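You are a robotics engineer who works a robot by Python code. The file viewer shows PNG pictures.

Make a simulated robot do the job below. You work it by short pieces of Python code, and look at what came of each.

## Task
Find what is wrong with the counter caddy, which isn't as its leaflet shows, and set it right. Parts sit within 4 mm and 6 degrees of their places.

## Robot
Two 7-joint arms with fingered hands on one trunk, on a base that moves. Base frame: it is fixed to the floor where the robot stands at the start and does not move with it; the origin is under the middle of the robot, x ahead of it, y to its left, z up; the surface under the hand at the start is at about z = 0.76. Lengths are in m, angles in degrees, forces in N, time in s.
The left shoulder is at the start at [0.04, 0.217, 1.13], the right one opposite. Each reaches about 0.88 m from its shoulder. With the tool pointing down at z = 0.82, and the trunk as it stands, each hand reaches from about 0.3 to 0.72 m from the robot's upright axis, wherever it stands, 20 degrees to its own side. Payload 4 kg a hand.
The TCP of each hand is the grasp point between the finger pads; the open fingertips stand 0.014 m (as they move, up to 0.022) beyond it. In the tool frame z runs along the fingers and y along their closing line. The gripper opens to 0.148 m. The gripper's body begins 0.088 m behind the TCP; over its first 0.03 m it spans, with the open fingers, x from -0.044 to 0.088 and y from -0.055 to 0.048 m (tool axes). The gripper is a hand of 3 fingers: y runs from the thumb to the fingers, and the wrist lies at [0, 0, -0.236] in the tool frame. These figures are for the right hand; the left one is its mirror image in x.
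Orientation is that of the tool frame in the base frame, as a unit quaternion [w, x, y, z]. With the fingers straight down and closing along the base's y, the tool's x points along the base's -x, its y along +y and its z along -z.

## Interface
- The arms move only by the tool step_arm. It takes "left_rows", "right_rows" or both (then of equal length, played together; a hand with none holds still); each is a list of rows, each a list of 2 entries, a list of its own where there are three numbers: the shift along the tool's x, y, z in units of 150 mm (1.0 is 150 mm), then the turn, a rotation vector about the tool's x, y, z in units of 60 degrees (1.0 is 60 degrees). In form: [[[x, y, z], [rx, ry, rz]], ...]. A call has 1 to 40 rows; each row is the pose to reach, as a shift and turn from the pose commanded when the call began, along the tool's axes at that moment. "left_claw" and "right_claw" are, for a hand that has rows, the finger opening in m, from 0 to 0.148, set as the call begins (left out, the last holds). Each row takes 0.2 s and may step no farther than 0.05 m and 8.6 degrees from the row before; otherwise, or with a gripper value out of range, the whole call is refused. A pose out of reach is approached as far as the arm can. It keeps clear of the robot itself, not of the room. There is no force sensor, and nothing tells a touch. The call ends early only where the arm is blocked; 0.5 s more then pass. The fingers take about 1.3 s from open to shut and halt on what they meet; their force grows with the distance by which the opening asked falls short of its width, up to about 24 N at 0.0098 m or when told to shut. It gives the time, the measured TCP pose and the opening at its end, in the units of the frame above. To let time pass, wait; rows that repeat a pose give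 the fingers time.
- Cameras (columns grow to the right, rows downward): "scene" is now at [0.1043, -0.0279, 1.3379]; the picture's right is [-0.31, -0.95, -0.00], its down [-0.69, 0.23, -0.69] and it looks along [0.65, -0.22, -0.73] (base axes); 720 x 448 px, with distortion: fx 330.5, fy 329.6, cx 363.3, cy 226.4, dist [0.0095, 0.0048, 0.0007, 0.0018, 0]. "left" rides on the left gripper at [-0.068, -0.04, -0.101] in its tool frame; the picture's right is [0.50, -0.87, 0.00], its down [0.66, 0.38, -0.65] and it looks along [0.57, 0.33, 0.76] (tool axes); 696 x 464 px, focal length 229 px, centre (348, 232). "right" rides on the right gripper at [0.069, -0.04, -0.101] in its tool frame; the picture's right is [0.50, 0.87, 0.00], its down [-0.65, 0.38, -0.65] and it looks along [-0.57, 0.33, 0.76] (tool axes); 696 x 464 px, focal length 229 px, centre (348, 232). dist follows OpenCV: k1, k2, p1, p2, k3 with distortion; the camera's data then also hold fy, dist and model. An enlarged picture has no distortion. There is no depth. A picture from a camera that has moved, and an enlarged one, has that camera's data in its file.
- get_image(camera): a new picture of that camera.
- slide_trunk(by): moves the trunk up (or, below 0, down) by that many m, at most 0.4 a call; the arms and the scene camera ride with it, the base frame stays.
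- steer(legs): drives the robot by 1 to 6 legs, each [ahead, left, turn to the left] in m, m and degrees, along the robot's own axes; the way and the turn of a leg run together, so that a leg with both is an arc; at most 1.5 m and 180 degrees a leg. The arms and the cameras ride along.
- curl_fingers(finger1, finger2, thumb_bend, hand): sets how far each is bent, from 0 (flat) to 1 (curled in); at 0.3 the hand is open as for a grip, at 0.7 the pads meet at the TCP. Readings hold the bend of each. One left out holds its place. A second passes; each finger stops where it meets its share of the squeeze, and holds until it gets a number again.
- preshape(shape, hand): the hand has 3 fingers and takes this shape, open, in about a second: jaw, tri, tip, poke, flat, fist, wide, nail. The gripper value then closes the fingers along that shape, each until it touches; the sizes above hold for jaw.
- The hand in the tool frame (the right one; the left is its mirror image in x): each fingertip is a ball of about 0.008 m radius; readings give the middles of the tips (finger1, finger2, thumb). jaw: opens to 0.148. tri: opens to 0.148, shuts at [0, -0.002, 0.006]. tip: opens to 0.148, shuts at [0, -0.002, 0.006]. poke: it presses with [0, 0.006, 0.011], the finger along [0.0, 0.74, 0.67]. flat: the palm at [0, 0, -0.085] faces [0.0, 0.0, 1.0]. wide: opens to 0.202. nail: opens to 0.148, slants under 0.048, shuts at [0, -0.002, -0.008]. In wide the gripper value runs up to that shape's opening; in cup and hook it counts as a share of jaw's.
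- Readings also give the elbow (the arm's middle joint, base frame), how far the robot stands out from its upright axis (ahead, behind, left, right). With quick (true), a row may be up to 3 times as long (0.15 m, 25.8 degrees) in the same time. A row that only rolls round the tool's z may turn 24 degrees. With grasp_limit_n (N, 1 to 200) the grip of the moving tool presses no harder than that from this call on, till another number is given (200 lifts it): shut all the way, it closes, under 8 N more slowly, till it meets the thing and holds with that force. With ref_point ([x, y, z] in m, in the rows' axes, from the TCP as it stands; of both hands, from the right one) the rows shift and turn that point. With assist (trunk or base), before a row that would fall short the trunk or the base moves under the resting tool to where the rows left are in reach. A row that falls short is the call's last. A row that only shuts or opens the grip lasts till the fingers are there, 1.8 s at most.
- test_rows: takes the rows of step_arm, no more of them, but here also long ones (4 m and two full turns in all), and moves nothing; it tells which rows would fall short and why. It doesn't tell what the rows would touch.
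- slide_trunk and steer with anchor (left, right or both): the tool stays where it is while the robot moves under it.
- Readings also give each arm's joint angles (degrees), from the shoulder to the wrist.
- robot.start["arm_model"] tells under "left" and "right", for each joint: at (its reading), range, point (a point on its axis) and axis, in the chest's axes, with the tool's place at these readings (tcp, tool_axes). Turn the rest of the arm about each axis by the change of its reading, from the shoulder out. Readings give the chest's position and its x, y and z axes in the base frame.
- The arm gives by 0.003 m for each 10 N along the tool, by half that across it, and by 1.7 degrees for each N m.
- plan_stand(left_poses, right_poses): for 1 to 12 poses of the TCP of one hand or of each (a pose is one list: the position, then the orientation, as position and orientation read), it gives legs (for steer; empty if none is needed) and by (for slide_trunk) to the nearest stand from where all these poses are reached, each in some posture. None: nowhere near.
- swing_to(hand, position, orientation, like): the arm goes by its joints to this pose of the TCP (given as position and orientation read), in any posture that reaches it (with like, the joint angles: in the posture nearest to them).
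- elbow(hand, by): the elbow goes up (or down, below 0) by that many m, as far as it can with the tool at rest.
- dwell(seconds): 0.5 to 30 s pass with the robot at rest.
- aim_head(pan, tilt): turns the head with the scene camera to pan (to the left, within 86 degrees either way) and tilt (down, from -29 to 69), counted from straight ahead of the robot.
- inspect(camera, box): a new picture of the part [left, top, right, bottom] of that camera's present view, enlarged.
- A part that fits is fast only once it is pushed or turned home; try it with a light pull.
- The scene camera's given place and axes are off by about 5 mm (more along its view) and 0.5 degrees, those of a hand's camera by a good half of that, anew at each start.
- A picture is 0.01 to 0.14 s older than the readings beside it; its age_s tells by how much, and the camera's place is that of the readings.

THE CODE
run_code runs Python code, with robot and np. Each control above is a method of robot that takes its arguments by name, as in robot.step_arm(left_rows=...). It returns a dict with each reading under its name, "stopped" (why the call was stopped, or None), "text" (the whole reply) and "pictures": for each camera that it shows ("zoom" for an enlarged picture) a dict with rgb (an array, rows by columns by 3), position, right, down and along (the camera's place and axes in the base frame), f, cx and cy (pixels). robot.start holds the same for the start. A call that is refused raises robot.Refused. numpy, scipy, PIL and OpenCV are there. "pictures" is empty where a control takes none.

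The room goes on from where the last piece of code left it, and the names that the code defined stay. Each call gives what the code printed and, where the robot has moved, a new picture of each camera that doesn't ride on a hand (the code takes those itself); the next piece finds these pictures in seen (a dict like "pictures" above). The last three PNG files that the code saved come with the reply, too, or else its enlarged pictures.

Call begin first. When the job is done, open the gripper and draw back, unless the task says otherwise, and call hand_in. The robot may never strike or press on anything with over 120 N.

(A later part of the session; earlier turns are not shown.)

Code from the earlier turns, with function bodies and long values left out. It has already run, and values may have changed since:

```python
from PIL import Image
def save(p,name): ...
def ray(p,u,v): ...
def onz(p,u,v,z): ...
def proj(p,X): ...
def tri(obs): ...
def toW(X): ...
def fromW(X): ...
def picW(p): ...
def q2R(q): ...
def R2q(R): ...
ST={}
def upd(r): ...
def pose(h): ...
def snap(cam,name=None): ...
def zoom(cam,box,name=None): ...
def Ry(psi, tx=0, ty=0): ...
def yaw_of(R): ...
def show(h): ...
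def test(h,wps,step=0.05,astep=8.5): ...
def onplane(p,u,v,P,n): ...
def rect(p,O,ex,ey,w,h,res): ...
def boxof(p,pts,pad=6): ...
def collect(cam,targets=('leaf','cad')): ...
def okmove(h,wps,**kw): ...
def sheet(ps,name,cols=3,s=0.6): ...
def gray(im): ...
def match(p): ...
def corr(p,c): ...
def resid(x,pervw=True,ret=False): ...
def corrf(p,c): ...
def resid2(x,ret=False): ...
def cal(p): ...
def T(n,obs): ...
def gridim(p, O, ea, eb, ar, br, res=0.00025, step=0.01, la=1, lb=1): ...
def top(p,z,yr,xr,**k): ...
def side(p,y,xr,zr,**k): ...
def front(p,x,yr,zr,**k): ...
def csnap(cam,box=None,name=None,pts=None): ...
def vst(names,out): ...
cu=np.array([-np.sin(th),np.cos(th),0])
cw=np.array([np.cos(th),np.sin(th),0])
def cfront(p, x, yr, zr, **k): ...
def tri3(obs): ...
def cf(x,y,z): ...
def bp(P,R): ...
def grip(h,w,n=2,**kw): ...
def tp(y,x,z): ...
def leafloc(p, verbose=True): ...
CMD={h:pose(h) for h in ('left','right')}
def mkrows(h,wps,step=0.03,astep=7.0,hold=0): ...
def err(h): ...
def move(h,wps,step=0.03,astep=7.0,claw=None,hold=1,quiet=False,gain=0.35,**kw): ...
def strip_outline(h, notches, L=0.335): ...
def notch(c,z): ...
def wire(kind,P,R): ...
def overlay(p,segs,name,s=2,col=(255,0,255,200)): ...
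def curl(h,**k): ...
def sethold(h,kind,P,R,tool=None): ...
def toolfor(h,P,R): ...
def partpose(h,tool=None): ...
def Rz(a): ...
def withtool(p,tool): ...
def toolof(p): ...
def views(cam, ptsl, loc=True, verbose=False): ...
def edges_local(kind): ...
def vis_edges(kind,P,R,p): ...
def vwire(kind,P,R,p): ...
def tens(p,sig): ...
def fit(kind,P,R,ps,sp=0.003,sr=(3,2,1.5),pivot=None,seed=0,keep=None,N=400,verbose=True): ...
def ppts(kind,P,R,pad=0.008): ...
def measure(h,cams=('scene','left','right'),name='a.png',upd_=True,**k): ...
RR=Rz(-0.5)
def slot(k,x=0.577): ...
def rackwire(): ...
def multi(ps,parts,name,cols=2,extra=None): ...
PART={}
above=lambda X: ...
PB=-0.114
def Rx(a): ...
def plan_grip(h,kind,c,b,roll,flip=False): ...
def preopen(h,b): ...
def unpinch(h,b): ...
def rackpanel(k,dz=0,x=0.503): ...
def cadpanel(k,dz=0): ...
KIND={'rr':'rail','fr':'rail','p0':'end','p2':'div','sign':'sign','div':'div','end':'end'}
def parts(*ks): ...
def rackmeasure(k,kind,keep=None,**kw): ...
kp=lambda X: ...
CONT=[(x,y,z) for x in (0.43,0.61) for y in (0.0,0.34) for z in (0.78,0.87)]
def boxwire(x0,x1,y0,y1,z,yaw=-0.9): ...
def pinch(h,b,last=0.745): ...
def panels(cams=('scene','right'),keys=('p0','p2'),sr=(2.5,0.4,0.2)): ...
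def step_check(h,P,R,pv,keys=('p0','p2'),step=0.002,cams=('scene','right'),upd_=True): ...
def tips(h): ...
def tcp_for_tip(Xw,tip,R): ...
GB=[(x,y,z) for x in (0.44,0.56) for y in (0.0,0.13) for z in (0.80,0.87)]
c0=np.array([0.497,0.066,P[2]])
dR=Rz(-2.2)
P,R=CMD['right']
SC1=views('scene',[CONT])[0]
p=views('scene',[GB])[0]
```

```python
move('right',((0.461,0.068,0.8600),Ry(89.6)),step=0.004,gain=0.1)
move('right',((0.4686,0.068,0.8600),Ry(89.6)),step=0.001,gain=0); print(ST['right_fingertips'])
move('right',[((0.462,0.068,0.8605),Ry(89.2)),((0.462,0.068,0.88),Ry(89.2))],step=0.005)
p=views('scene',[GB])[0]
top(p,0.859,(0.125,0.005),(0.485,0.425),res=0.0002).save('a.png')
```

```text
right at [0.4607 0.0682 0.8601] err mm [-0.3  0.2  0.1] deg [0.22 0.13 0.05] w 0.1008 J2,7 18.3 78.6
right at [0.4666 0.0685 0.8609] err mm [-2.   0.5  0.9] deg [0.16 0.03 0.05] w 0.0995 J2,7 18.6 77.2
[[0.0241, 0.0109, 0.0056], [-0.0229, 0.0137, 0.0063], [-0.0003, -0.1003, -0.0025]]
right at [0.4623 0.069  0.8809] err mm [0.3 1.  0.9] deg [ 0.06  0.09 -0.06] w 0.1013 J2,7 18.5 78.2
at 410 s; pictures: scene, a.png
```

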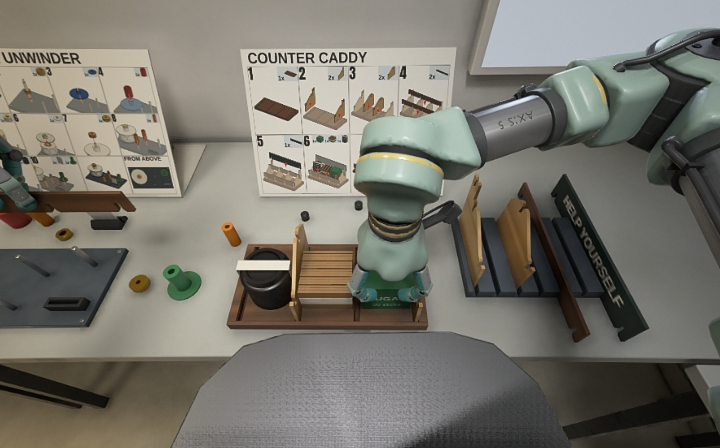

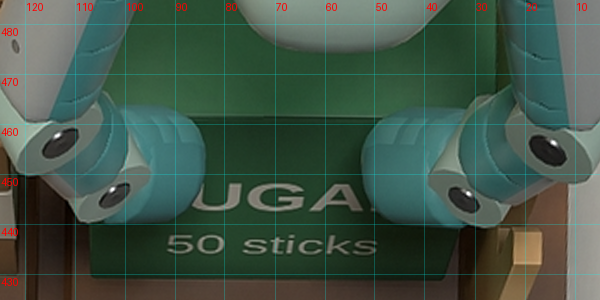

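```python
move('right',[((0.47,0.07,1.0),Ry(89)),((0.58,-0.16,1.0),Ry(10))],step=0.03,quiet=True)
curl('right',finger1=0.56,finger2=0.56,thumb_bend=0.58)
upd(robot.aim_head(pan=-20,tilt=52))
Pd=rackpanel(3)+(0.0008,-0.0005,-0.0003); Rd=RR
plan_grip('right','div',(0.118,-0.027),0.625,-8)
move('right',toolfor('right',Pd+(0,0,0.06),Rd),step=0.02,grasp_limit_n=15)
move('right',toolfor('right',Pd+(0,0,0.045),Rd),step=0.01)
ps=views('scene',[ppts('div',*PART['div'])])+views('right',[None])
PART['div']=fit('div',*PART['div'],ps,sp=0.0015,sr=(1,0.5,0.5),pivot=(0.075,0,-0.1),keep=above)
print(ST['right_fingertips'])
multi(ps,parts('div'),'a.png')
```

```text
right w 0.0689 [[0.0289, 0.0174, 0.0062], [-0.0291, 0.0163, 0.0059], [0.0006, -0.0619, 0.0118]] [0.56, 0.56, 0.57]
right at [ 0.6195 -0.1772  0.9166] err mm [-2.3  1.2 -1.2] deg [-0.11  0.32 -0.08] w 0.0419 J2,7 53.2 104.5
right at [ 0.6212 -0.1785  0.9034] err mm [-0.6 -0.1  0.6] deg [-0.09  0.21 -0.09] w 0.0419 J2,7 53.2 105.0
fit div local d mm [0.3 0.2 0.1] deg [ 0.03 -0.46  0.14] score 245.4/516 P [ 0.5034 -0.1818  0.8782] eul [ 4.97 -0.56 -0.44]
[[0.0289, 0.0174, 0.0062], [-0.0291, 0.0163, 0.0059], [0.0002, -0.0315, 0.0059]]
at 419 s; pictures: scene, a.png
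```

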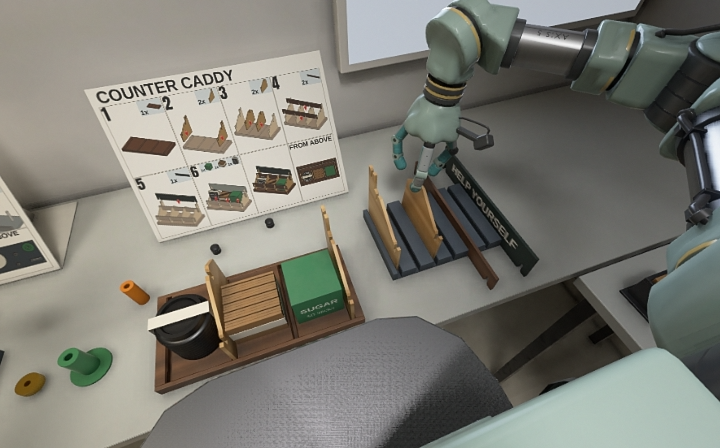

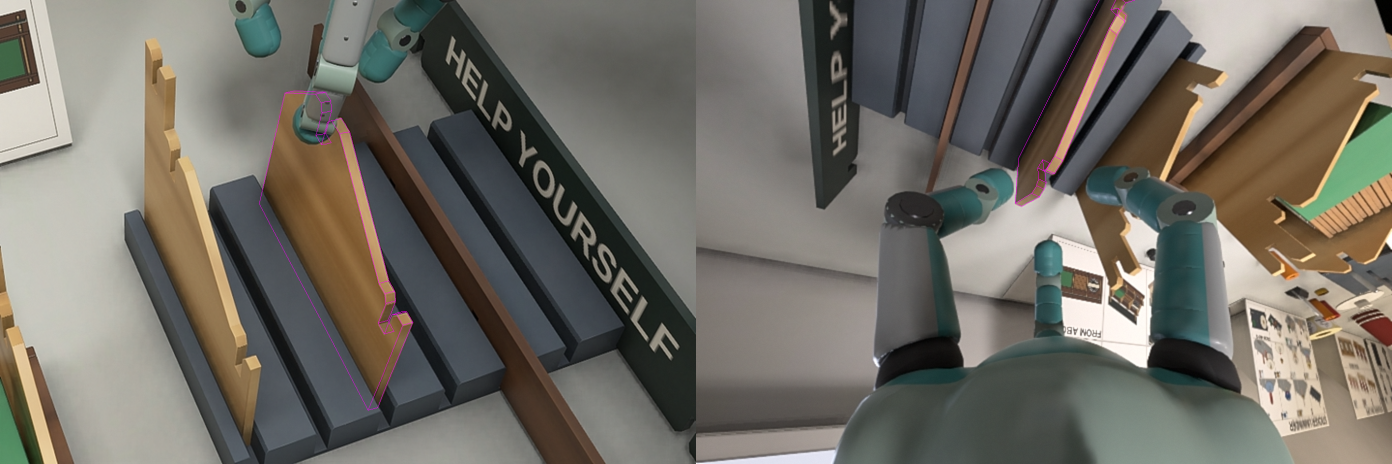

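```python
move('right',toolfor('right',Pd,Rd),step=0.006,gain=0.2)
curl('right',finger1=0.625,finger2=0.625,thumb_bend=0.62); curl('right',thumb_bend=0.65)
pinch('right',0.625,0.75)
pvd=(0.118,0,-0.027)
move('right',toolfor('right',Pd+(0,0,0.008),Rd),step=0.003,gain=0.0)
move('right',toolfor('right',Pd+(0,0,0.035),Rd),step=0.005,gain=0.2)
P2,R2,ps=measure('right',cams=('scene','right'),pivot=pvd,sp=0.0015,sr=(3,1.5,1))
print(ST['right_fingertips'])
```

```text
right at [ 0.6241 -0.1802  0.8578] err mm [ 2.4 -1.8 -0. ] deg [-0.09  0.21 -0.09] w 0.0419 J2,7 52.9 106.4
right w 0.0257 [[0.0199, 0.0114, 0.0057], [-0.02, 0.0112, 0.0062], [-0.0007, -0.0235, 0.0063]] [0.62, 0.62, 0.62]
right w 0.0202 [[0.0199, 0.0114, 0.0057], [-0.02, 0.0112, 0.0062], [0.0002, -0.0172, 0.0054]] [0.62, 0.62, 0.65]
right w 0.0109 [[0.0195, 0.014, 0.0061], [-0.0224, 0.014, 0.0063], [0.0004, -0.002, 0.0029]] [0.61, 0.6, 0.73]
right at [ 0.6215 -0.1792  0.8672] err mm [-0.3 -0.8  1.4] deg [-0.13 -0.16 -0.  ] w 0.011 J2,7 53.1 106.7
right at [ 0.6222 -0.1771  0.8917] err mm [ 0.5  1.3 -1.1] deg [-0.24 -0.18 -0.  ] w 0.0111 J2,7 53.3 105.9
fit div local d mm [-0.7  2.3  0.4] deg [-2.44 -3.45 -0.48] score 299.8/619 P [ 0.5018 -0.1684  0.9073] eul [-2.48 -3.5  -0.91]
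in hand [ 0.1201  0.0106 -0.0134] [-10.44  -3.48  -0.24]
[[0.0195, 0.014, 0.0061], [-0.0224, 0.014, 0.0063], [-0.0001, -0.0037, 0.0029]]
at 430 s; pictures: scene, a.png
```

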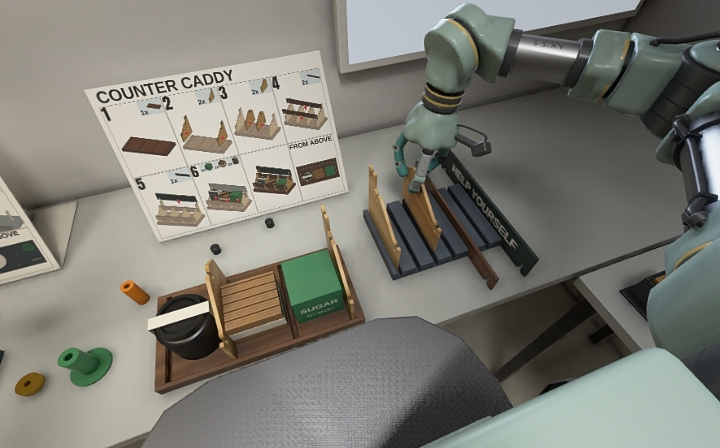

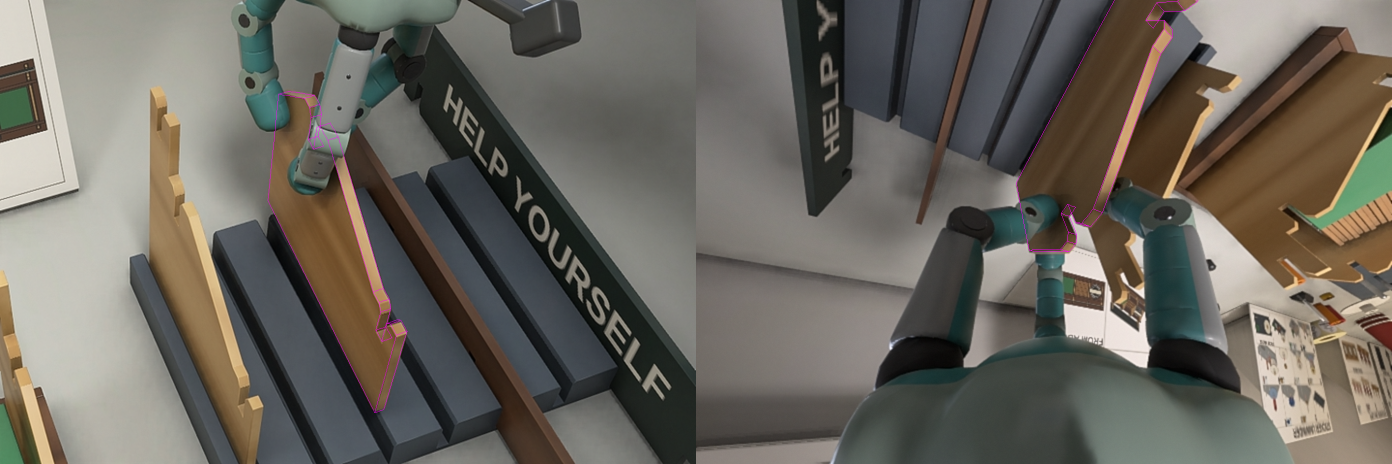

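```python
move('right',toolfor('right',Pd+(0,0,0.04),Rd),step=0.005,astep=1.5,gain=0.2)
P2,R2,ps=measure('right',cams=('scene','right'),pivot=pvd,sp=0.001,sr=(1.5,1.5,0.7),name=None)
upd(robot.dwell(seconds=3))
P2,R2,ps=measure('right',cams=('scene','right'),pivot=pvd,sp=0.001,sr=(1.5,1.5,0.7),name=None)
Image.new('RGB',(8,8)).save('a.png')
```

```text
right at [ 0.6225 -0.1816  0.8958] err mm [-0.4 -0.7 -1.3] deg [ 0.04 -0.31  0.03] w 0.0111 J2,7 52.7 100.4
fit div local d mm [ 0.4 -0.1  0.8] deg [-0.12 -0.25  0.04] score 306.0/623 P [ 0.504  -0.1732  0.9193] eul [-0.12 -0.32 -0.45]
in hand [ 0.1199  0.0106 -0.0137] [-10.57  -3.73  -0.18]
fit div local d mm [-0.1  0.   0.1] deg [ 0.03 -0.06 -0.02] score 308.0/625 P [ 0.5039 -0.1732  0.9192] eul [-0.09 -0.37 -0.47]
in hand [ 0.12    0.0106 -0.0136] [-10.54  -3.79  -0.19]
at 434 s; pictures: scene, a.png
```

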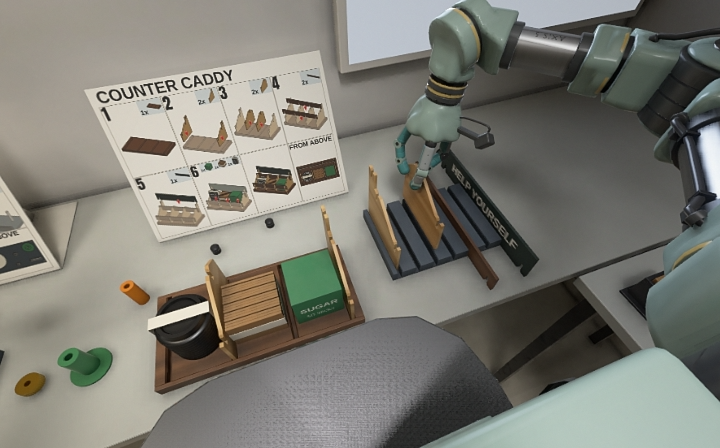

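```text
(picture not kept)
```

```python
PP={0:PART['p0'][0].copy(),2:PART['p2'][0].copy()}
Pp1=np.array([0.4412,0.1174,0.8848]); Rp=Rz(-0.9)
wp=[toolfor('right',np.array([0.50,-0.175,1.055]),Rd),toolfor('right',Pp1+(0,0,0.17),Rp),toolfor('right',Pp1+(0,0,0.10),Rp)]
test('right',wp+[toolfor('right',Pp1,Rp)])
okmove('right',wp,step=0.02)
upd(robot.aim_head(pan=0,tilt=52))
move('right',toolfor('right',Pp1+(0,0,0.095),Rp),step=0.01)
P2,R2,ps=measure('right',cams=('scene','right'),pivot=pvd,sp=0.0015,sr=(1,1,0.7))
```

```text
every row is in reach
right fingertips at the last pose, as now bent (base frame): [[0.517, -0.208, 0.859], [0.556, -0.224, 0.857], [0.529, -0.232, 0.858]]
right at [0.559  0.1093 0.9607] err mm [-0.8  0.6 -0.9] deg [-0.14 -0.17  0.5 ] w 0.0111 J2,7 18.5 141.3
right at [0.5603 0.1072 0.9563] err mm [ 0.5 -1.5 -0.3] deg [-0.03 -0.21 -0.1 ] w 0.0111 J2,7 18.7 141.9
fit div local d mm [ 0.4 -0.3  1.5] deg [-0.5  -0.76 -0.22] score 330.4/622 P [0.4414 0.1173 0.9795] eul [-0.51 -0.84 -1.15]
in hand [ 0.12    0.011  -0.0135] [-11.03  -4.57  -0.36]
at 442 s; pictures: scene, a.png
```

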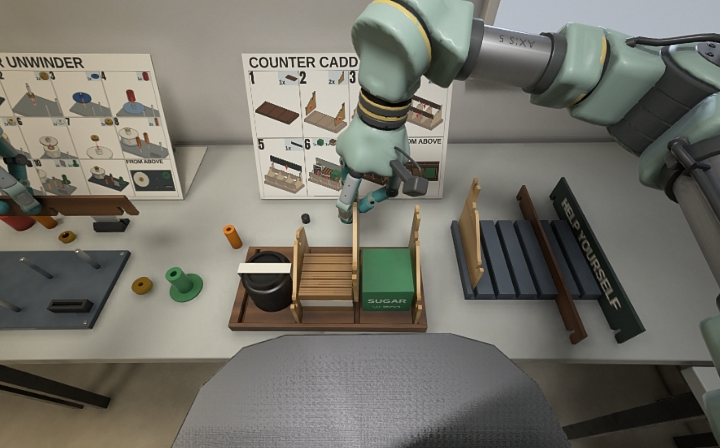

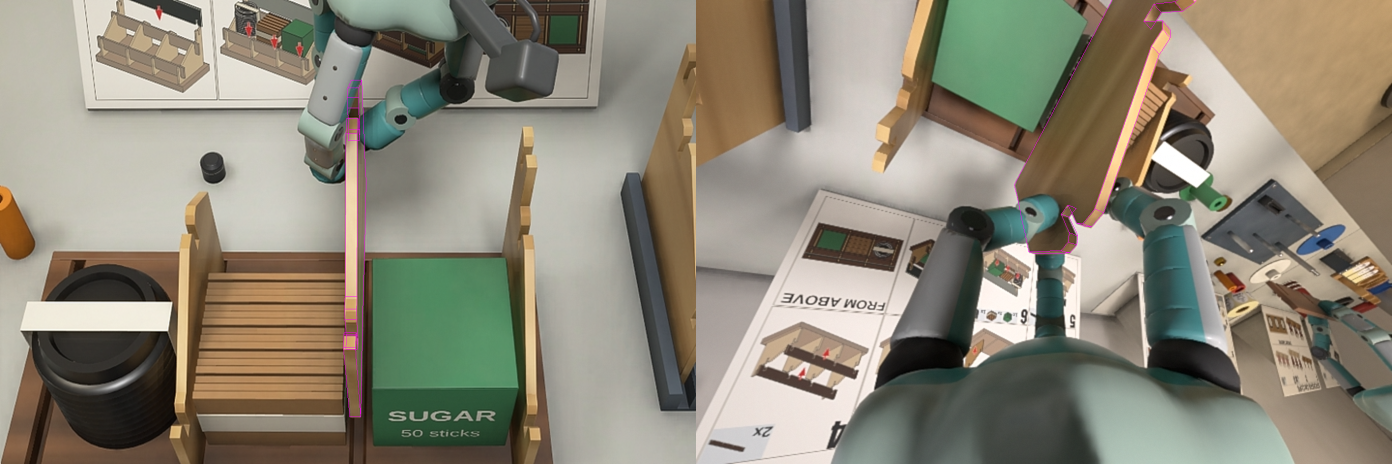

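```python
move('right',toolfor('right',Pp1+(0,-0.0007,0.09),Rp),step=0.004,astep=1,gain=0.1)
move('right',toolfor('right',Pp1+(0,-0.0005,0.05),Rp),step=0.004,gain=0.1)
P2,R2,ps=measure('right',cams=('scene','right'),pivot=pvd,sp=0.001,sr=(0.7,1,0.5),name=None,keep=lambda X:(X[:,2]>0.862)|(X[:,0]<0.458)|(X[:,0]>0.56))
move('right',toolfor('right',Pp1+(0,0,0.018),Rp),step=0.004,gain=0.1)
ZT=0.784
def groovewire(Pk):
    q=[Pk+cw*a+cu*b for a,b in ((-0.0013,-0.0053),(0.1503,-0.0053),(0.1503,0.0053),(-0.0013,0.0053))]
    q=[np.array([v[0],v[1],ZT]) for v in q]
    return [(q[i],q[(i+1)%4]) for i in range(4)]
def groovemeasure(kind,Pk,keep):
    P,R=partpose('right')
    fb=[Pk*(1,1,0)+(x,y,z) for x in (-0.012,0.02) for y in (-0.02,0.02) for z in (0.78,0.81)]
    rb=[Pk*(1,1,0)+(x,y,z) for x in (0.12,0.165) for y in (-0.02,0.02) for z in (0.78,0.81)]
    ps=views('scene',[fb,ppts(kind,P,R)],verbose=True)+views('right',[fb,rb,None],verbose=True)
    P2,R2=fit(kind,P,R,ps,keep=keep,sp=0.001,sr=(0.7,1,0.5),pivot=pvd)
    print('bottom corners',P2+R2@(0,0,PB),P2+R2@(0.149,0,PB),'want',Pk[:2],(Pk+0.149*cw)[:2])
    multi([ps[0],ps[1],ps[2],ps[3]],[(kind,P2,R2)],'a.png',extra=groovewire(Pk))
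    return P2,R2,ps
kd=lambda X:(X[:,2]>0.862)|(X[:,0]<0.458)|(X[:,0]>0.56)
P2,R2,ps=groovemeasure('div',Pp1,kd)
```

```text
right at [0.5609 0.1092 0.951 ] err mm [1.4 0.9 1. ] deg [0.1  0.05 0.2 ] w 0.0111 J2,7 19.0 140.9
right at [0.5597 0.1091 0.9102] err mm [0.2 0.7 0.2] deg [-0.   -0.08  0.08] w 0.0111 J2,7 19.1 142.1
fit div local d mm [-0.2  0.8  0.2] deg [-0.02  0.22  0.21] score 314.9/584 P [0.4411 0.1173 0.9354] eul [-0.02  0.22 -0.68]
in hand [ 0.1201  0.0115 -0.0141] [-11.06  -4.33  -0.18]
right at [0.561  0.108  0.8778] err mm [ 1.3 -0.2 -0.1] deg [-0.08 -0.18 -0.1 ] w 0.0111 J2,7 19.3 143.5
scene n 87 dpos [-0.0165  0.4874 -0.7232] drot [0.0331 0.0246 0.0125] rms 0.08285370291542692
right n 27 dpos [-0.4466  1.3467  0.1723] drot [ 0.0311 -0.0963  0.1001] rms 0.2229094719369864
fit div local d mm [-0.1  0.5 -0.3] deg [-0.15  0.22 -0.22] score 405.4/802 P [0.4413 0.1184 0.9029] eul [-0.16  0.2  -1.13]
bottom corners [0.4409 0.1181 0.7889] [0.5899 0.1151 0.7884] want [0.4412 0.1174] [0.5902 0.1151]
at 447 s; pictures: scene, a.png
```

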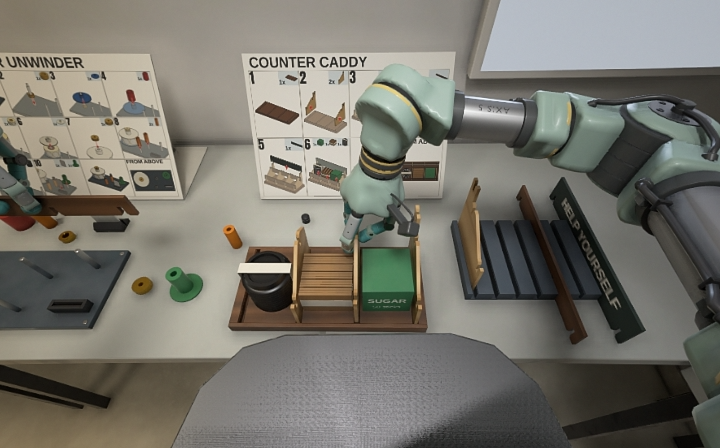

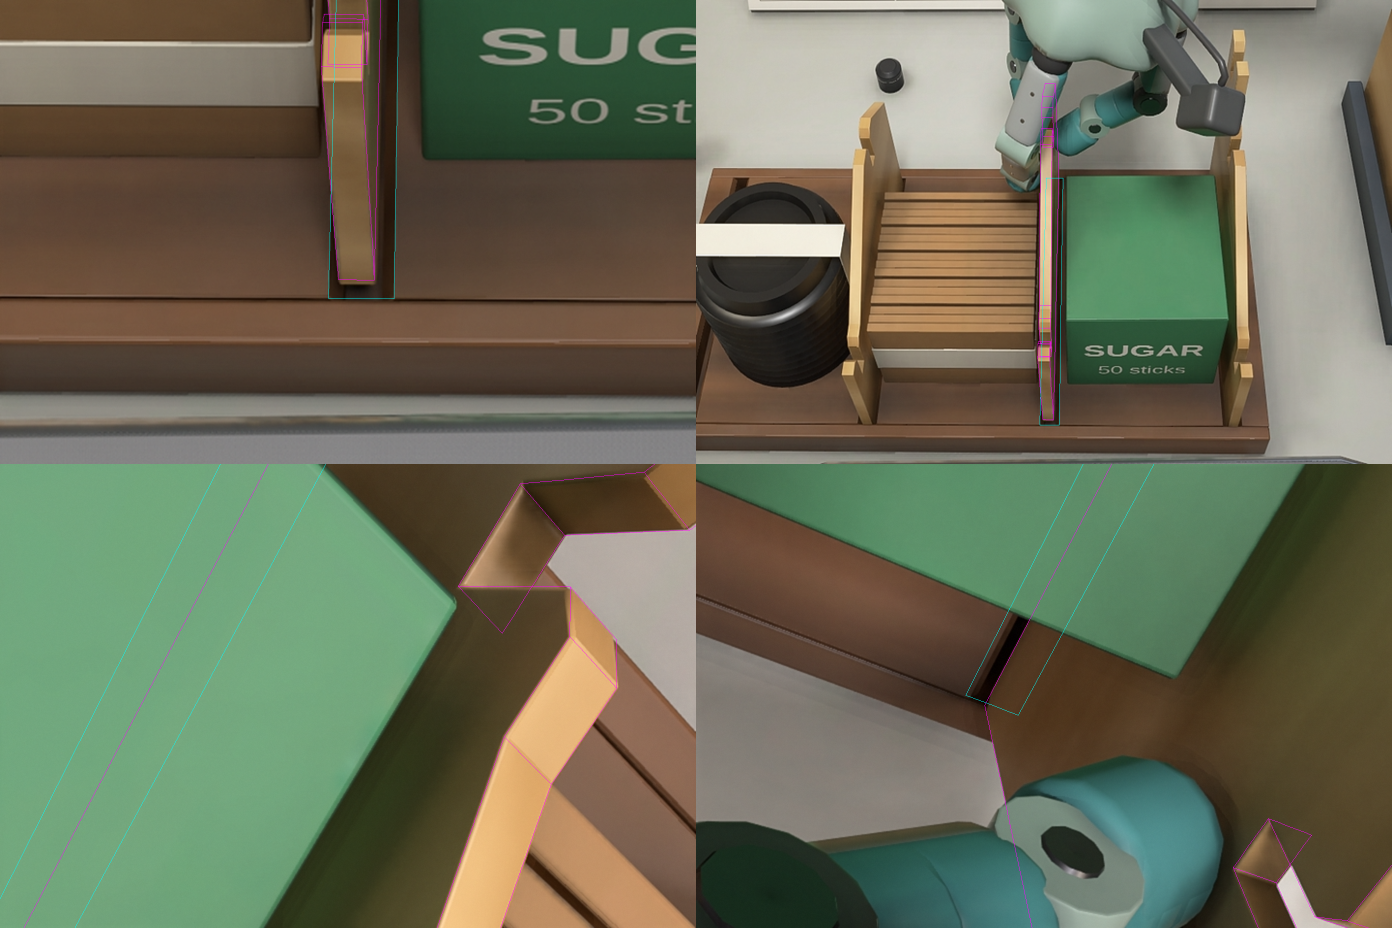

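```python
P,R=partpose('right')
sc=views('scene',[[(x,y,z) for x in (0.43,0.48) for y in (0.09,0.14) for z in (0.78,0.88)],[(x,y,z) for x in (0.43,0.48) for y in (0.19,0.24) for z in (0.78,0.88)]])
hc=views('right',[None,ppts('div',P,R)],loc=False)
Ph,Rh=fit('div',P,R,hc,keep=kd,sp=0.001,sr=(0.7,1.5,0.5),pivot=pvd)
Pj,Rj=fit('div',P,R,hc+sc[:1],keep=kd,sp=0.001,sr=(0.7,1.5,0.5),pivot=pvd,seed=3)
multi([sc[0],sc[1],hc[1],hc[0]],[('div',Pj,Rj)]+parts('p2'),'a.png',extra=groovewire(Pp1))
```

```text
fit div local d mm [ 0.2 -0.9 -0.1] deg [ 0.06 -0.13 -0.09] score 275.2/510 P [0.4414 0.1166 0.9024] eul [ 0.06 -0.15 -1.  ]
fit div local d mm [-0.2 -0.9 -0.3] deg [ 0.27 -0.54 -0.68] score 328.4/663 P [0.4409 0.1178 0.9014] eul [ 0.26 -0.55 -1.6 ]
at 447 s; pictures: a.png
```

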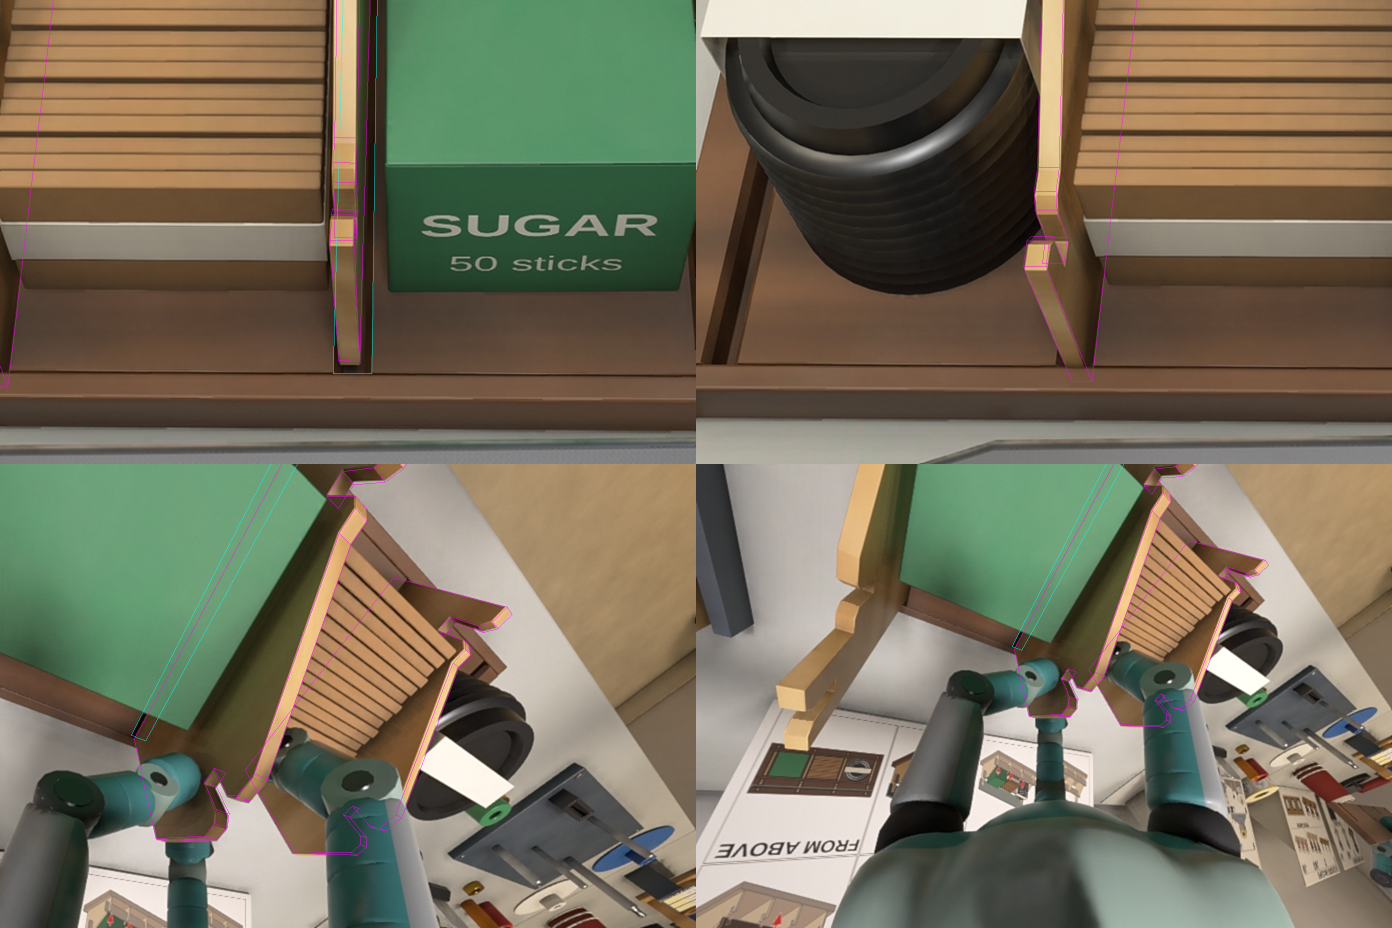

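```python
P,R=CMD['right']
move('right',(P+(0.0005,-0.0003,-0.002),R),step=0.001,gain=0)
P,R=CMD['right']
move('right',(P+(0,0,-0.009),R),step=0.001,gain=0)
P,R=partpose('right')
sc=views('scene',[[(x,y,z) for x in (0.43,0.48) for y in (0.09,0.14) for z in (0.78,0.88)]])
hc=views('right',[None,ppts('div',P,R)],loc=False)
kd2=lambda X:kd(X)&(X[:,2]>0.786)
Ph,Rh=fit('div',P,R,hc,keep=kd2,sp=0.001,sr=(1,1.5,0.5),pivot=pvd)
multi([sc[0],hc[1]],[('div',Ph,Rh)],'a.png',extra=groovewire(Pp1))
```

```text
right at [0.5598 0.1097 0.8763] err mm [-0.5  1.9  0.4] deg [-0.07 -0.16 -0.09] w 0.0111 J2,7 19.3 143.5
right at [0.5586 0.1081 0.8669] err mm [-1.7  0.3  0. ] deg [-0.07 -0.16 -0.09] w 0.0111 J2,7 19.2 143.6
fit div local d mm [-1.1 -0.6  0.2] deg [-0.22 -0.27  0.02] score 222.8/421 P [0.4405 0.1166 0.8914] eul [-0.23 -0.29 -0.89]
at 451 s; pictures: scene, a.png
```

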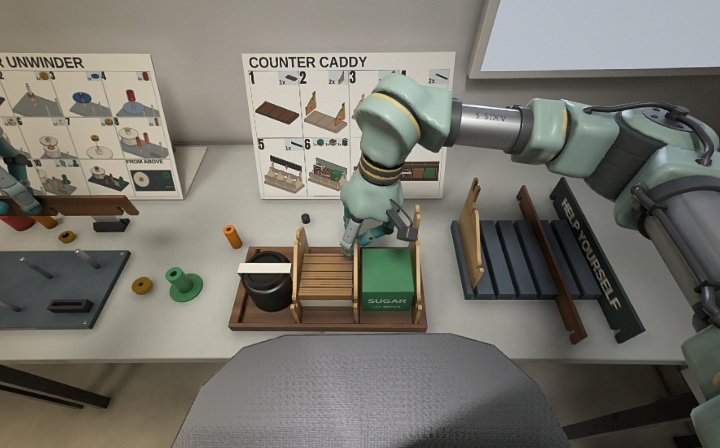

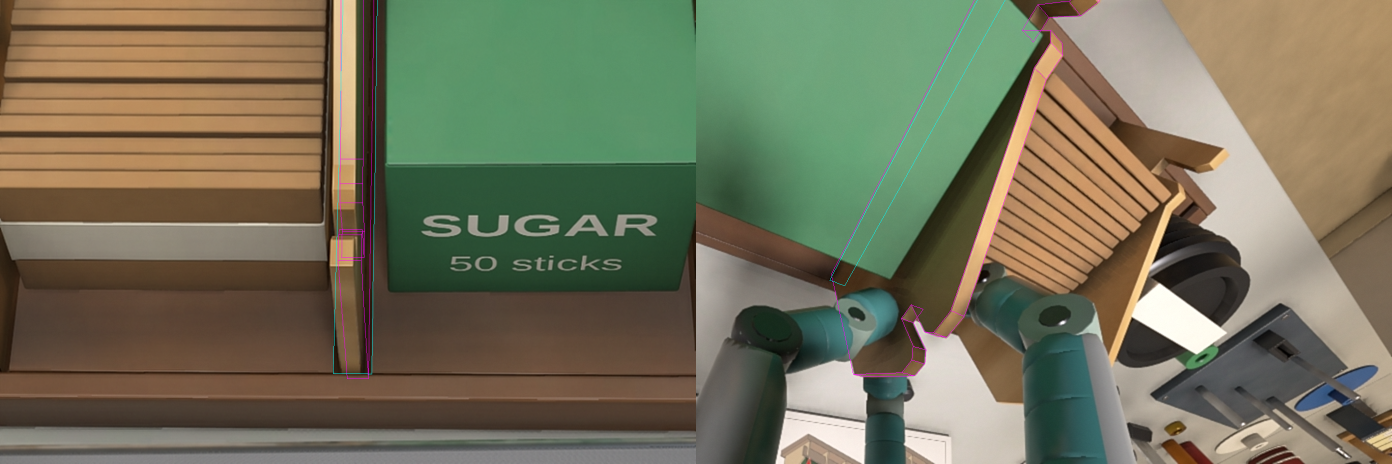

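```python
P,R=CMD['right']
move('right',(P+(0.0002,-0.0006,-0.0065),R),step=0.001,gain=0)
curl('right',finger1=0.575,finger2=0.575,thumb_bend=0.66); curl('right',thumb_bend=0.63)
P,R=partpose('right')
sc=views('scene',[[(x,y,z) for x in (0.43,0.58) for y in (0.09,0.14) for z in (0.78,0.89)]])
hc=views('right',[None,ppts('div',P,R)],loc=False)
Ph,Rh=fit('div',Pp1,Rp,hc+sc,keep=kd2,sp=0.001,sr=(2.5,0.5,0.4),pivot=(0.075,0,-0.11))
multi([sc[0],hc[1]],[('div',Pp1,Rp)],'a.png')
```

```text
right at [0.5608 0.1074 0.861 ] err mm [0.2 0.1 0.6] deg [ 0.04 -0.14 -0.09] w 0.0111 J2,7 19.5 143.4
right w 0.0277 [[0.0273, 0.0163, 0.0063], [-0.0277, 0.0171, 0.0057], [0.0002, -0.0148, 0.0054]] [0.57, 0.57, 0.66]
right w 0.0314 [[0.0273, 0.0163, 0.0063], [-0.028, 0.016, 0.0059], [0.0002, -0.0202, 0.0052]] [0.57, 0.57, 0.63]
fit div local d mm [0.8 0.1 0.9] deg [ 1.66 -0.16 -0.1 ] score 346.7/669 P [0.4417 0.1145 0.8854] eul [ 1.66 -0.16 -1.01]
at 454 s; pictures: scene, a.png
```

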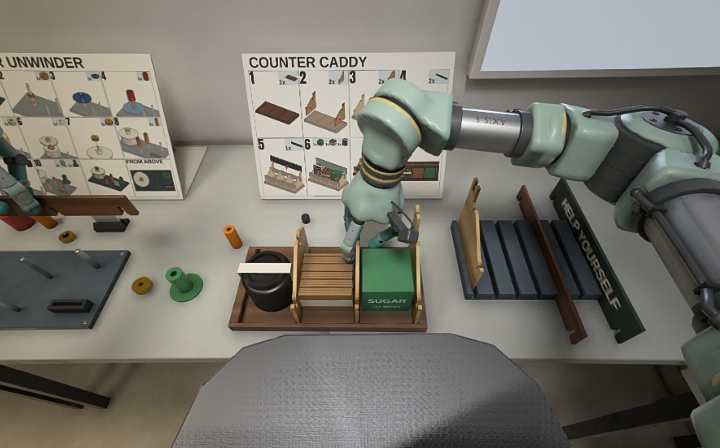

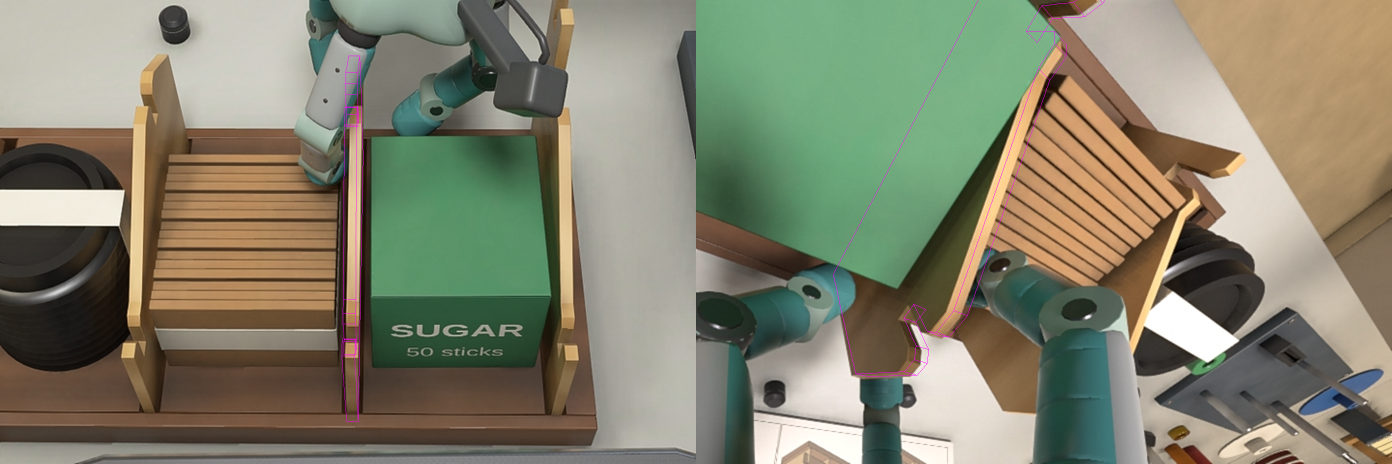

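```python
P,R=CMD['right']
move('right',[(P+(0,0.002,0.001),R),(P+(0,0.002,0.05),R)],step=0.004)
move('right',((0.56,0.10,1.0),Ry(10)),step=0.02)
move('right',((0.53,-0.08,1.0),Ry(50,15,0)),step=0.03)
KIND['p1']='div'; PART['p1']=(Pp1,Rp)
o,pp=panels(keys=('p0','p1','p2'))
multi([pp[0][1],pp[1][1]],[(KIND[k],)+o[k] for k in o],'a.png')
```

```text
right at [0.56   0.1098 0.91  ] err mm [-0.5  0.5 -0.4] deg [-0.07 -0.16 -0.09] w 0.0314 J2,7 19.0 142.9
right at [0.562  0.1021 1.0011] err mm [2.  2.1 1.1] deg [-0.11 -0.03 -0.12] w 0.0314 J2,7 13.8 129.5
right at [ 0.53   -0.0781  0.9985] err mm [-0.   1.9 -1.5] deg [ 0.19 -0.11 -0.19] w 0.0314 J2,7 52.3 78.6
fit end local d mm [-0.5  0.3  0.5] deg [0.2  0.09 0.15] score 342.5/709 P [0.4394 0.0167 0.8854] eul [ 0.03  0.23 -0.74]
fit div local d mm [0.4 0.3 0.5] deg [ 0.08 -0.08 -0.06] score 279.9/586 P [0.4415 0.1176 0.8852] eul [ 0.08 -0.08 -0.96]
fit div local d mm [-0.3 -0.3  0.5] deg [ 0.05 -0.27 -0.  ] score 269.1/587 P [0.4416 0.2173 0.8848] eul [ 0.07 -0.38 -0.94]
at 461 s; pictures: scene, a.png
```

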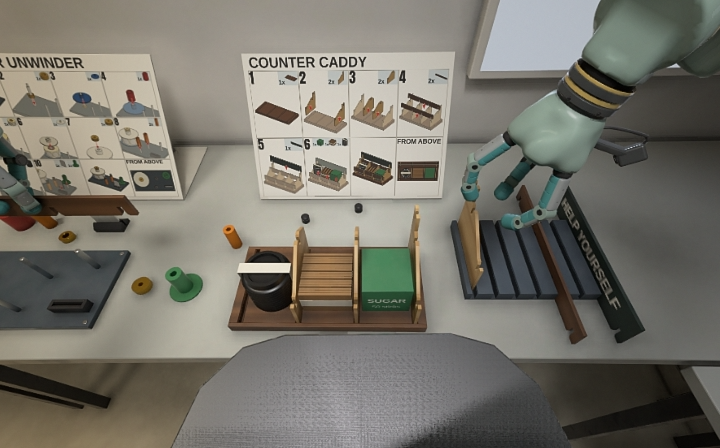

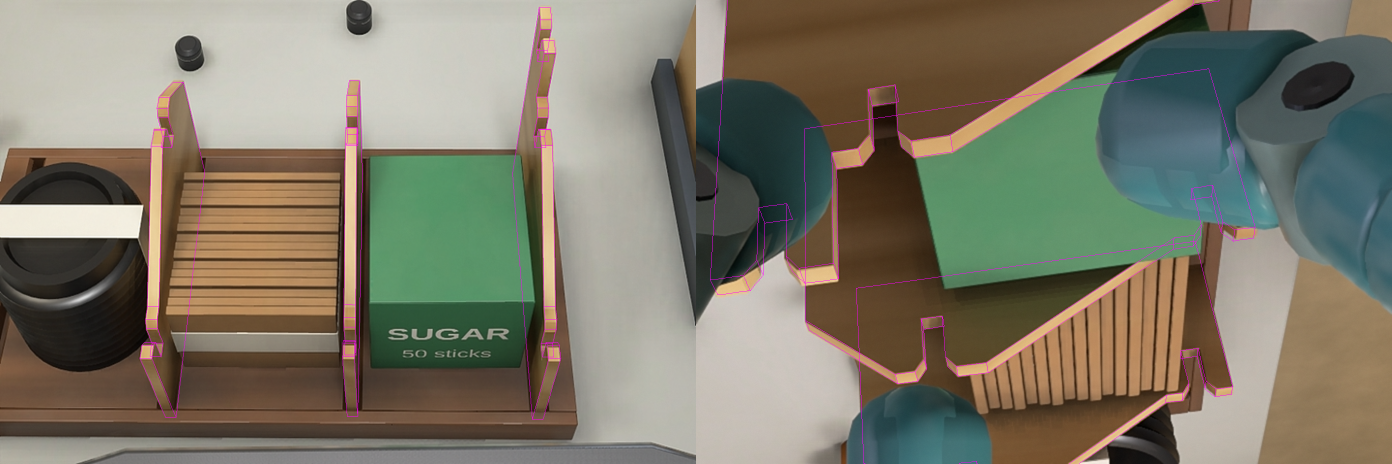

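```python
PART['p1']=o['p1']
move('right',((0.60,-0.10,1.0),Ry(0)),step=0.03,quiet=True)
curl('right',finger1=0.55,finger2=0.55,thumb_bend=0.61)
upd(robot.aim_head(pan=-15,tilt=52))
Pe,Re=PART['end']; Re=RR
plan_grip('right','end',(0.115,-0.027),0.625,-7)
move('right',toolfor('right',Pe+(0,0,0.09),Re),step=0.02)
move('right',toolfor('right',Pe+(0,0,0.08),Re),step=0.01)
ps=views('scene',[ppts('end',*PART['end'])])+views('right',[None])
PART['end']=fit('end',*PART['end'],ps,sp=0.0015,sr=(1,0.3,0.3),pivot=(0.075,0,-0.1),keep=above)
multi(ps,parts('end'),'a.png')
Pp3=np.array([0.4443,0.3177,0.8848])
test('right',[toolfor('right',Pe+(0,0,0.18),Re),toolfor('right',Pp3+(0,0,0.18),Rp),toolfor('right',Pp3,Rp)])
```

```text
right w 0.0371 [[0.0315, 0.0178, 0.006], [-0.0311, 0.0177, 0.0057], [-0.0006, -0.023, 0.0061]] [0.55, 0.55, 0.61]
right at [ 0.6224 -0.1009  0.949 ] err mm [-1.4  0.7  0.9] deg [ 0.29 -0.17  0.11] w 0.0371 J2,7 44.0 114.1
right at [ 0.6248 -0.1012  0.9371] err mm [ 1.   0.4 -1. ] deg [ 0.27 -0.06  0.12] w 0.0371 J2,7 44.0 114.5
fit end local d mm [ 0.2 -0.  -0.7] deg [ 0.06 -0.03  0.11] score 295.3/665 P [ 0.5089 -0.0966  0.8789] eul [-0.11  0.18 -0.38]
every row is in reach
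right fingertips at the last pose, as now bent (base frame): [[0.585, -0.013, 0.859], [0.642, -0.038, 0.859], [0.597, -0.064, 0.853]]
at 468 s; pictures: scene, a.png
```

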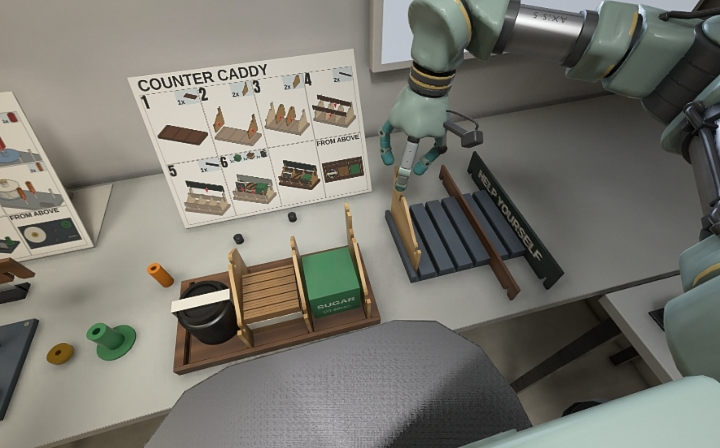

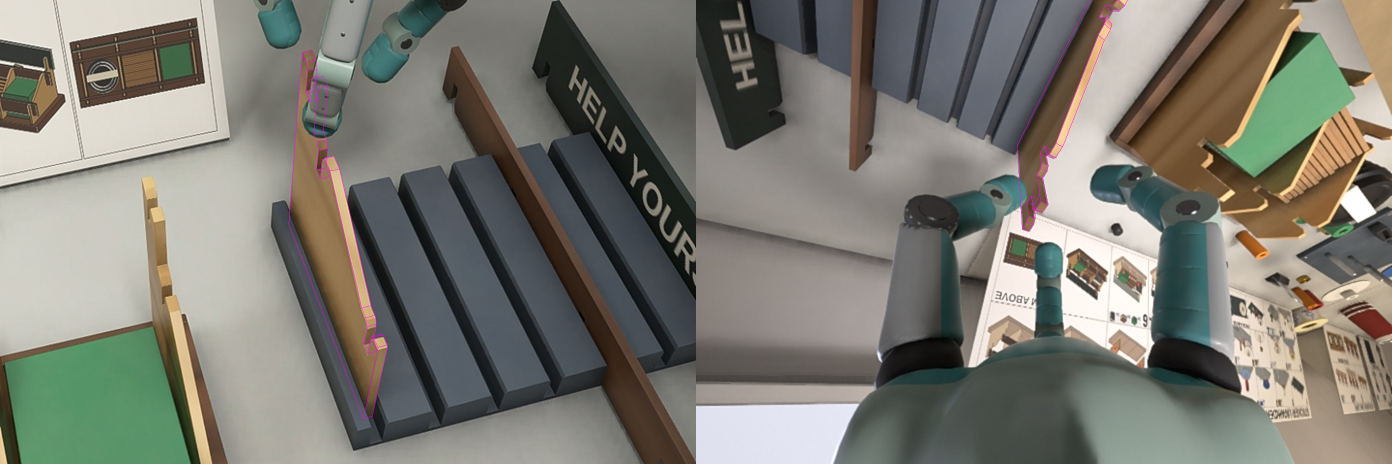

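```python
move('right',toolfor('right',Pe,Re),step=0.007,gain=0.2)
curl('right',finger1=0.625,finger2=0.625,thumb_bend=0.65)
pinch('right',0.625,0.755)
pvd=(0.115,0,-0.027)
move('right',toolfor('right',Pe+(0,0,0.008),Re),step=0.003,gain=0.0)
move('right',toolfor('right',Pe+(0,0,0.035),Re),step=0.005,gain=0.2)
P2,R2,ps=measure('right',cams=('scene','right'),pivot=pvd,sp=0.0015,sr=(3,2,1),name=None)
move('right',toolfor('right',Pe+(0,0,0.045),Re),step=0.005,astep=1.5,gain=0.2)
upd(robot.dwell(seconds=1.5))
P2,R2,ps=measure('right',cams=('scene','right'),pivot=pvd,sp=0.001,sr=(1.5,1.5,0.7))
print(ST['right_fingertips'])
```

```text
right at [ 0.6222 -0.1018  0.8579] err mm [-1.6 -0.1 -0.2] deg [ 0.29 -0.17  0.11] w 0.0371 J2,7 44.0 117.5
right w 0.0199 [[0.0203, 0.0119, 0.0052], [-0.0204, 0.0123, 0.0054], [-0.0001, -0.0169, 0.0062]] [0.62, 0.62, 0.65]
right w 0.0107 [[0.0201, 0.0122, 0.006], [-0.0192, 0.0118, 0.0056], [0.0004, -0.0048, 0.0037]] [0.62, 0.62, 0.71]
right at [ 0.6229 -0.1016  0.8662] err mm [-0.9  0.1  0.1] deg [-0.32 -0.06  0.25] w 0.0106 J2,7 43.8 117.2
right at [ 0.6247 -0.1011  0.8939] err mm [0.9 0.6 0.8] deg [-0.44 -0.07  0.03] w 0.0106 J2,7 43.8 116.2
fit end local d mm [ 0.3 -0.2  1.1] deg [-0.84 -1.11 -0.22] score 353.9/748 P [ 0.5089 -0.0956  0.9136] eul [-0.92 -1.12 -0.71]
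in hand [ 0.1152  0.0074 -0.0196] [-7.84 -1.12 -0.15]
right at [ 0.6227 -0.1024  0.9024] err mm [-0.8 -0.9  0.4] deg [-0.15  0.21 -0.13] w 0.0106 J2,7 44.0 114.5
fit end local d mm [-0.1 -0.  -0.2] deg [ 0.12 -0.03 -0.21] score 354.4/748 P [ 0.5086 -0.0961  0.9245] eul [ 0.09  0.01 -0.73]
in hand [ 0.1153  0.0077 -0.0193] [-7.72 -1.16 -0.36]
[[0.0201, 0.0122, 0.006], [-0.0192, 0.0118, 0.0056], [0.0004, -0.0048, 0.0037]]
at 482 s; pictures: scene, a.png
```

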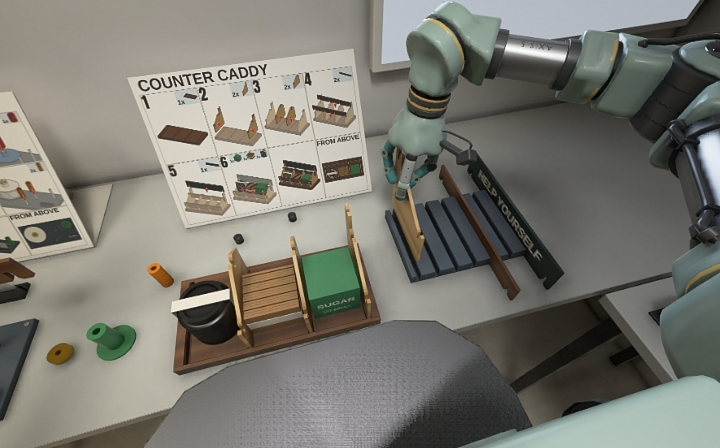

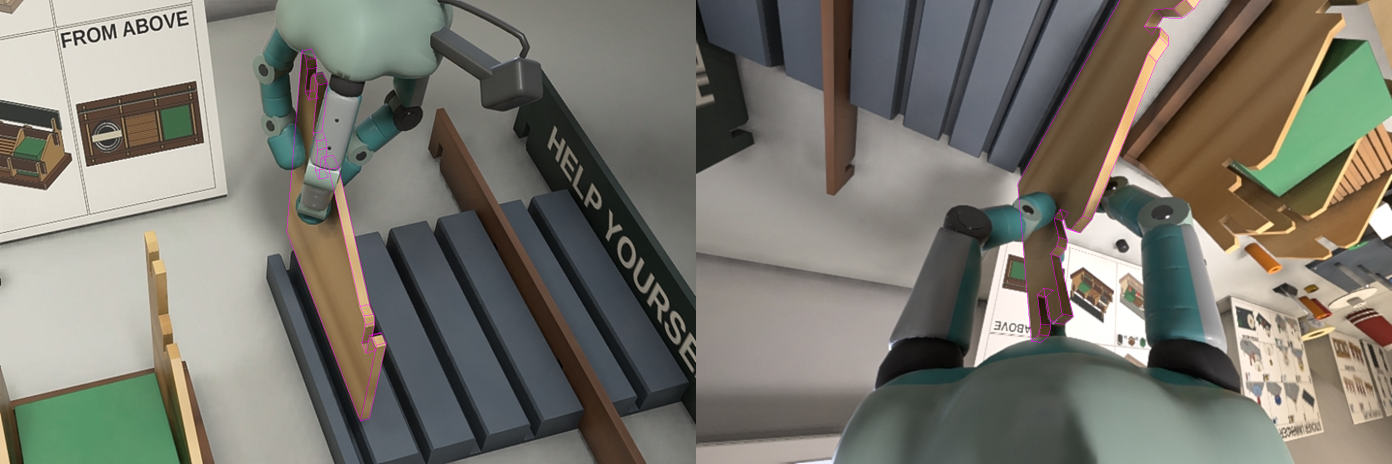

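```python
wp=[toolfor('right',np.array([0.505,-0.097,1.06]),Re),toolfor('right',Pp3+(0.01,0.005,0.175),Rp),toolfor('right',Pp3+(0,0.003,0.11),Rp)]
okmove('right',wp,step=0.02)
upd(robot.aim_head(pan=10,tilt=52))
move('right',toolfor('right',Pp3+(0,0.001,0.105),Rp),step=0.01)
P2,R2,ps=measure('right',cams=('scene','right'),pivot=pvd,sp=0.0015,sr=(1,1,0.7))
```

```text
right at [0.5593 0.3149 0.9717] err mm [ 0.2  0.2 -0.7] deg [-0.08 -0.18  0.04] w 0.0106 J2,7 -15.2 141.7
right at [0.5598 0.3125 0.9684] err mm [ 0.7 -0.2  1. ] deg [-0.05  0.29  0.07] w 0.0106 J2,7 -15.0 141.5
fit end local d mm [-0.   0.2  1.5] deg [-0.2  -0.87 -0.47] score 341.2/745 P [0.4442 0.3199 0.9901] eul [-0.21 -0.77 -1.35]
in hand [ 0.1156  0.009  -0.0188] [-7.91 -2.06 -0.77]
at 491 s; pictures: scene, a.png
```

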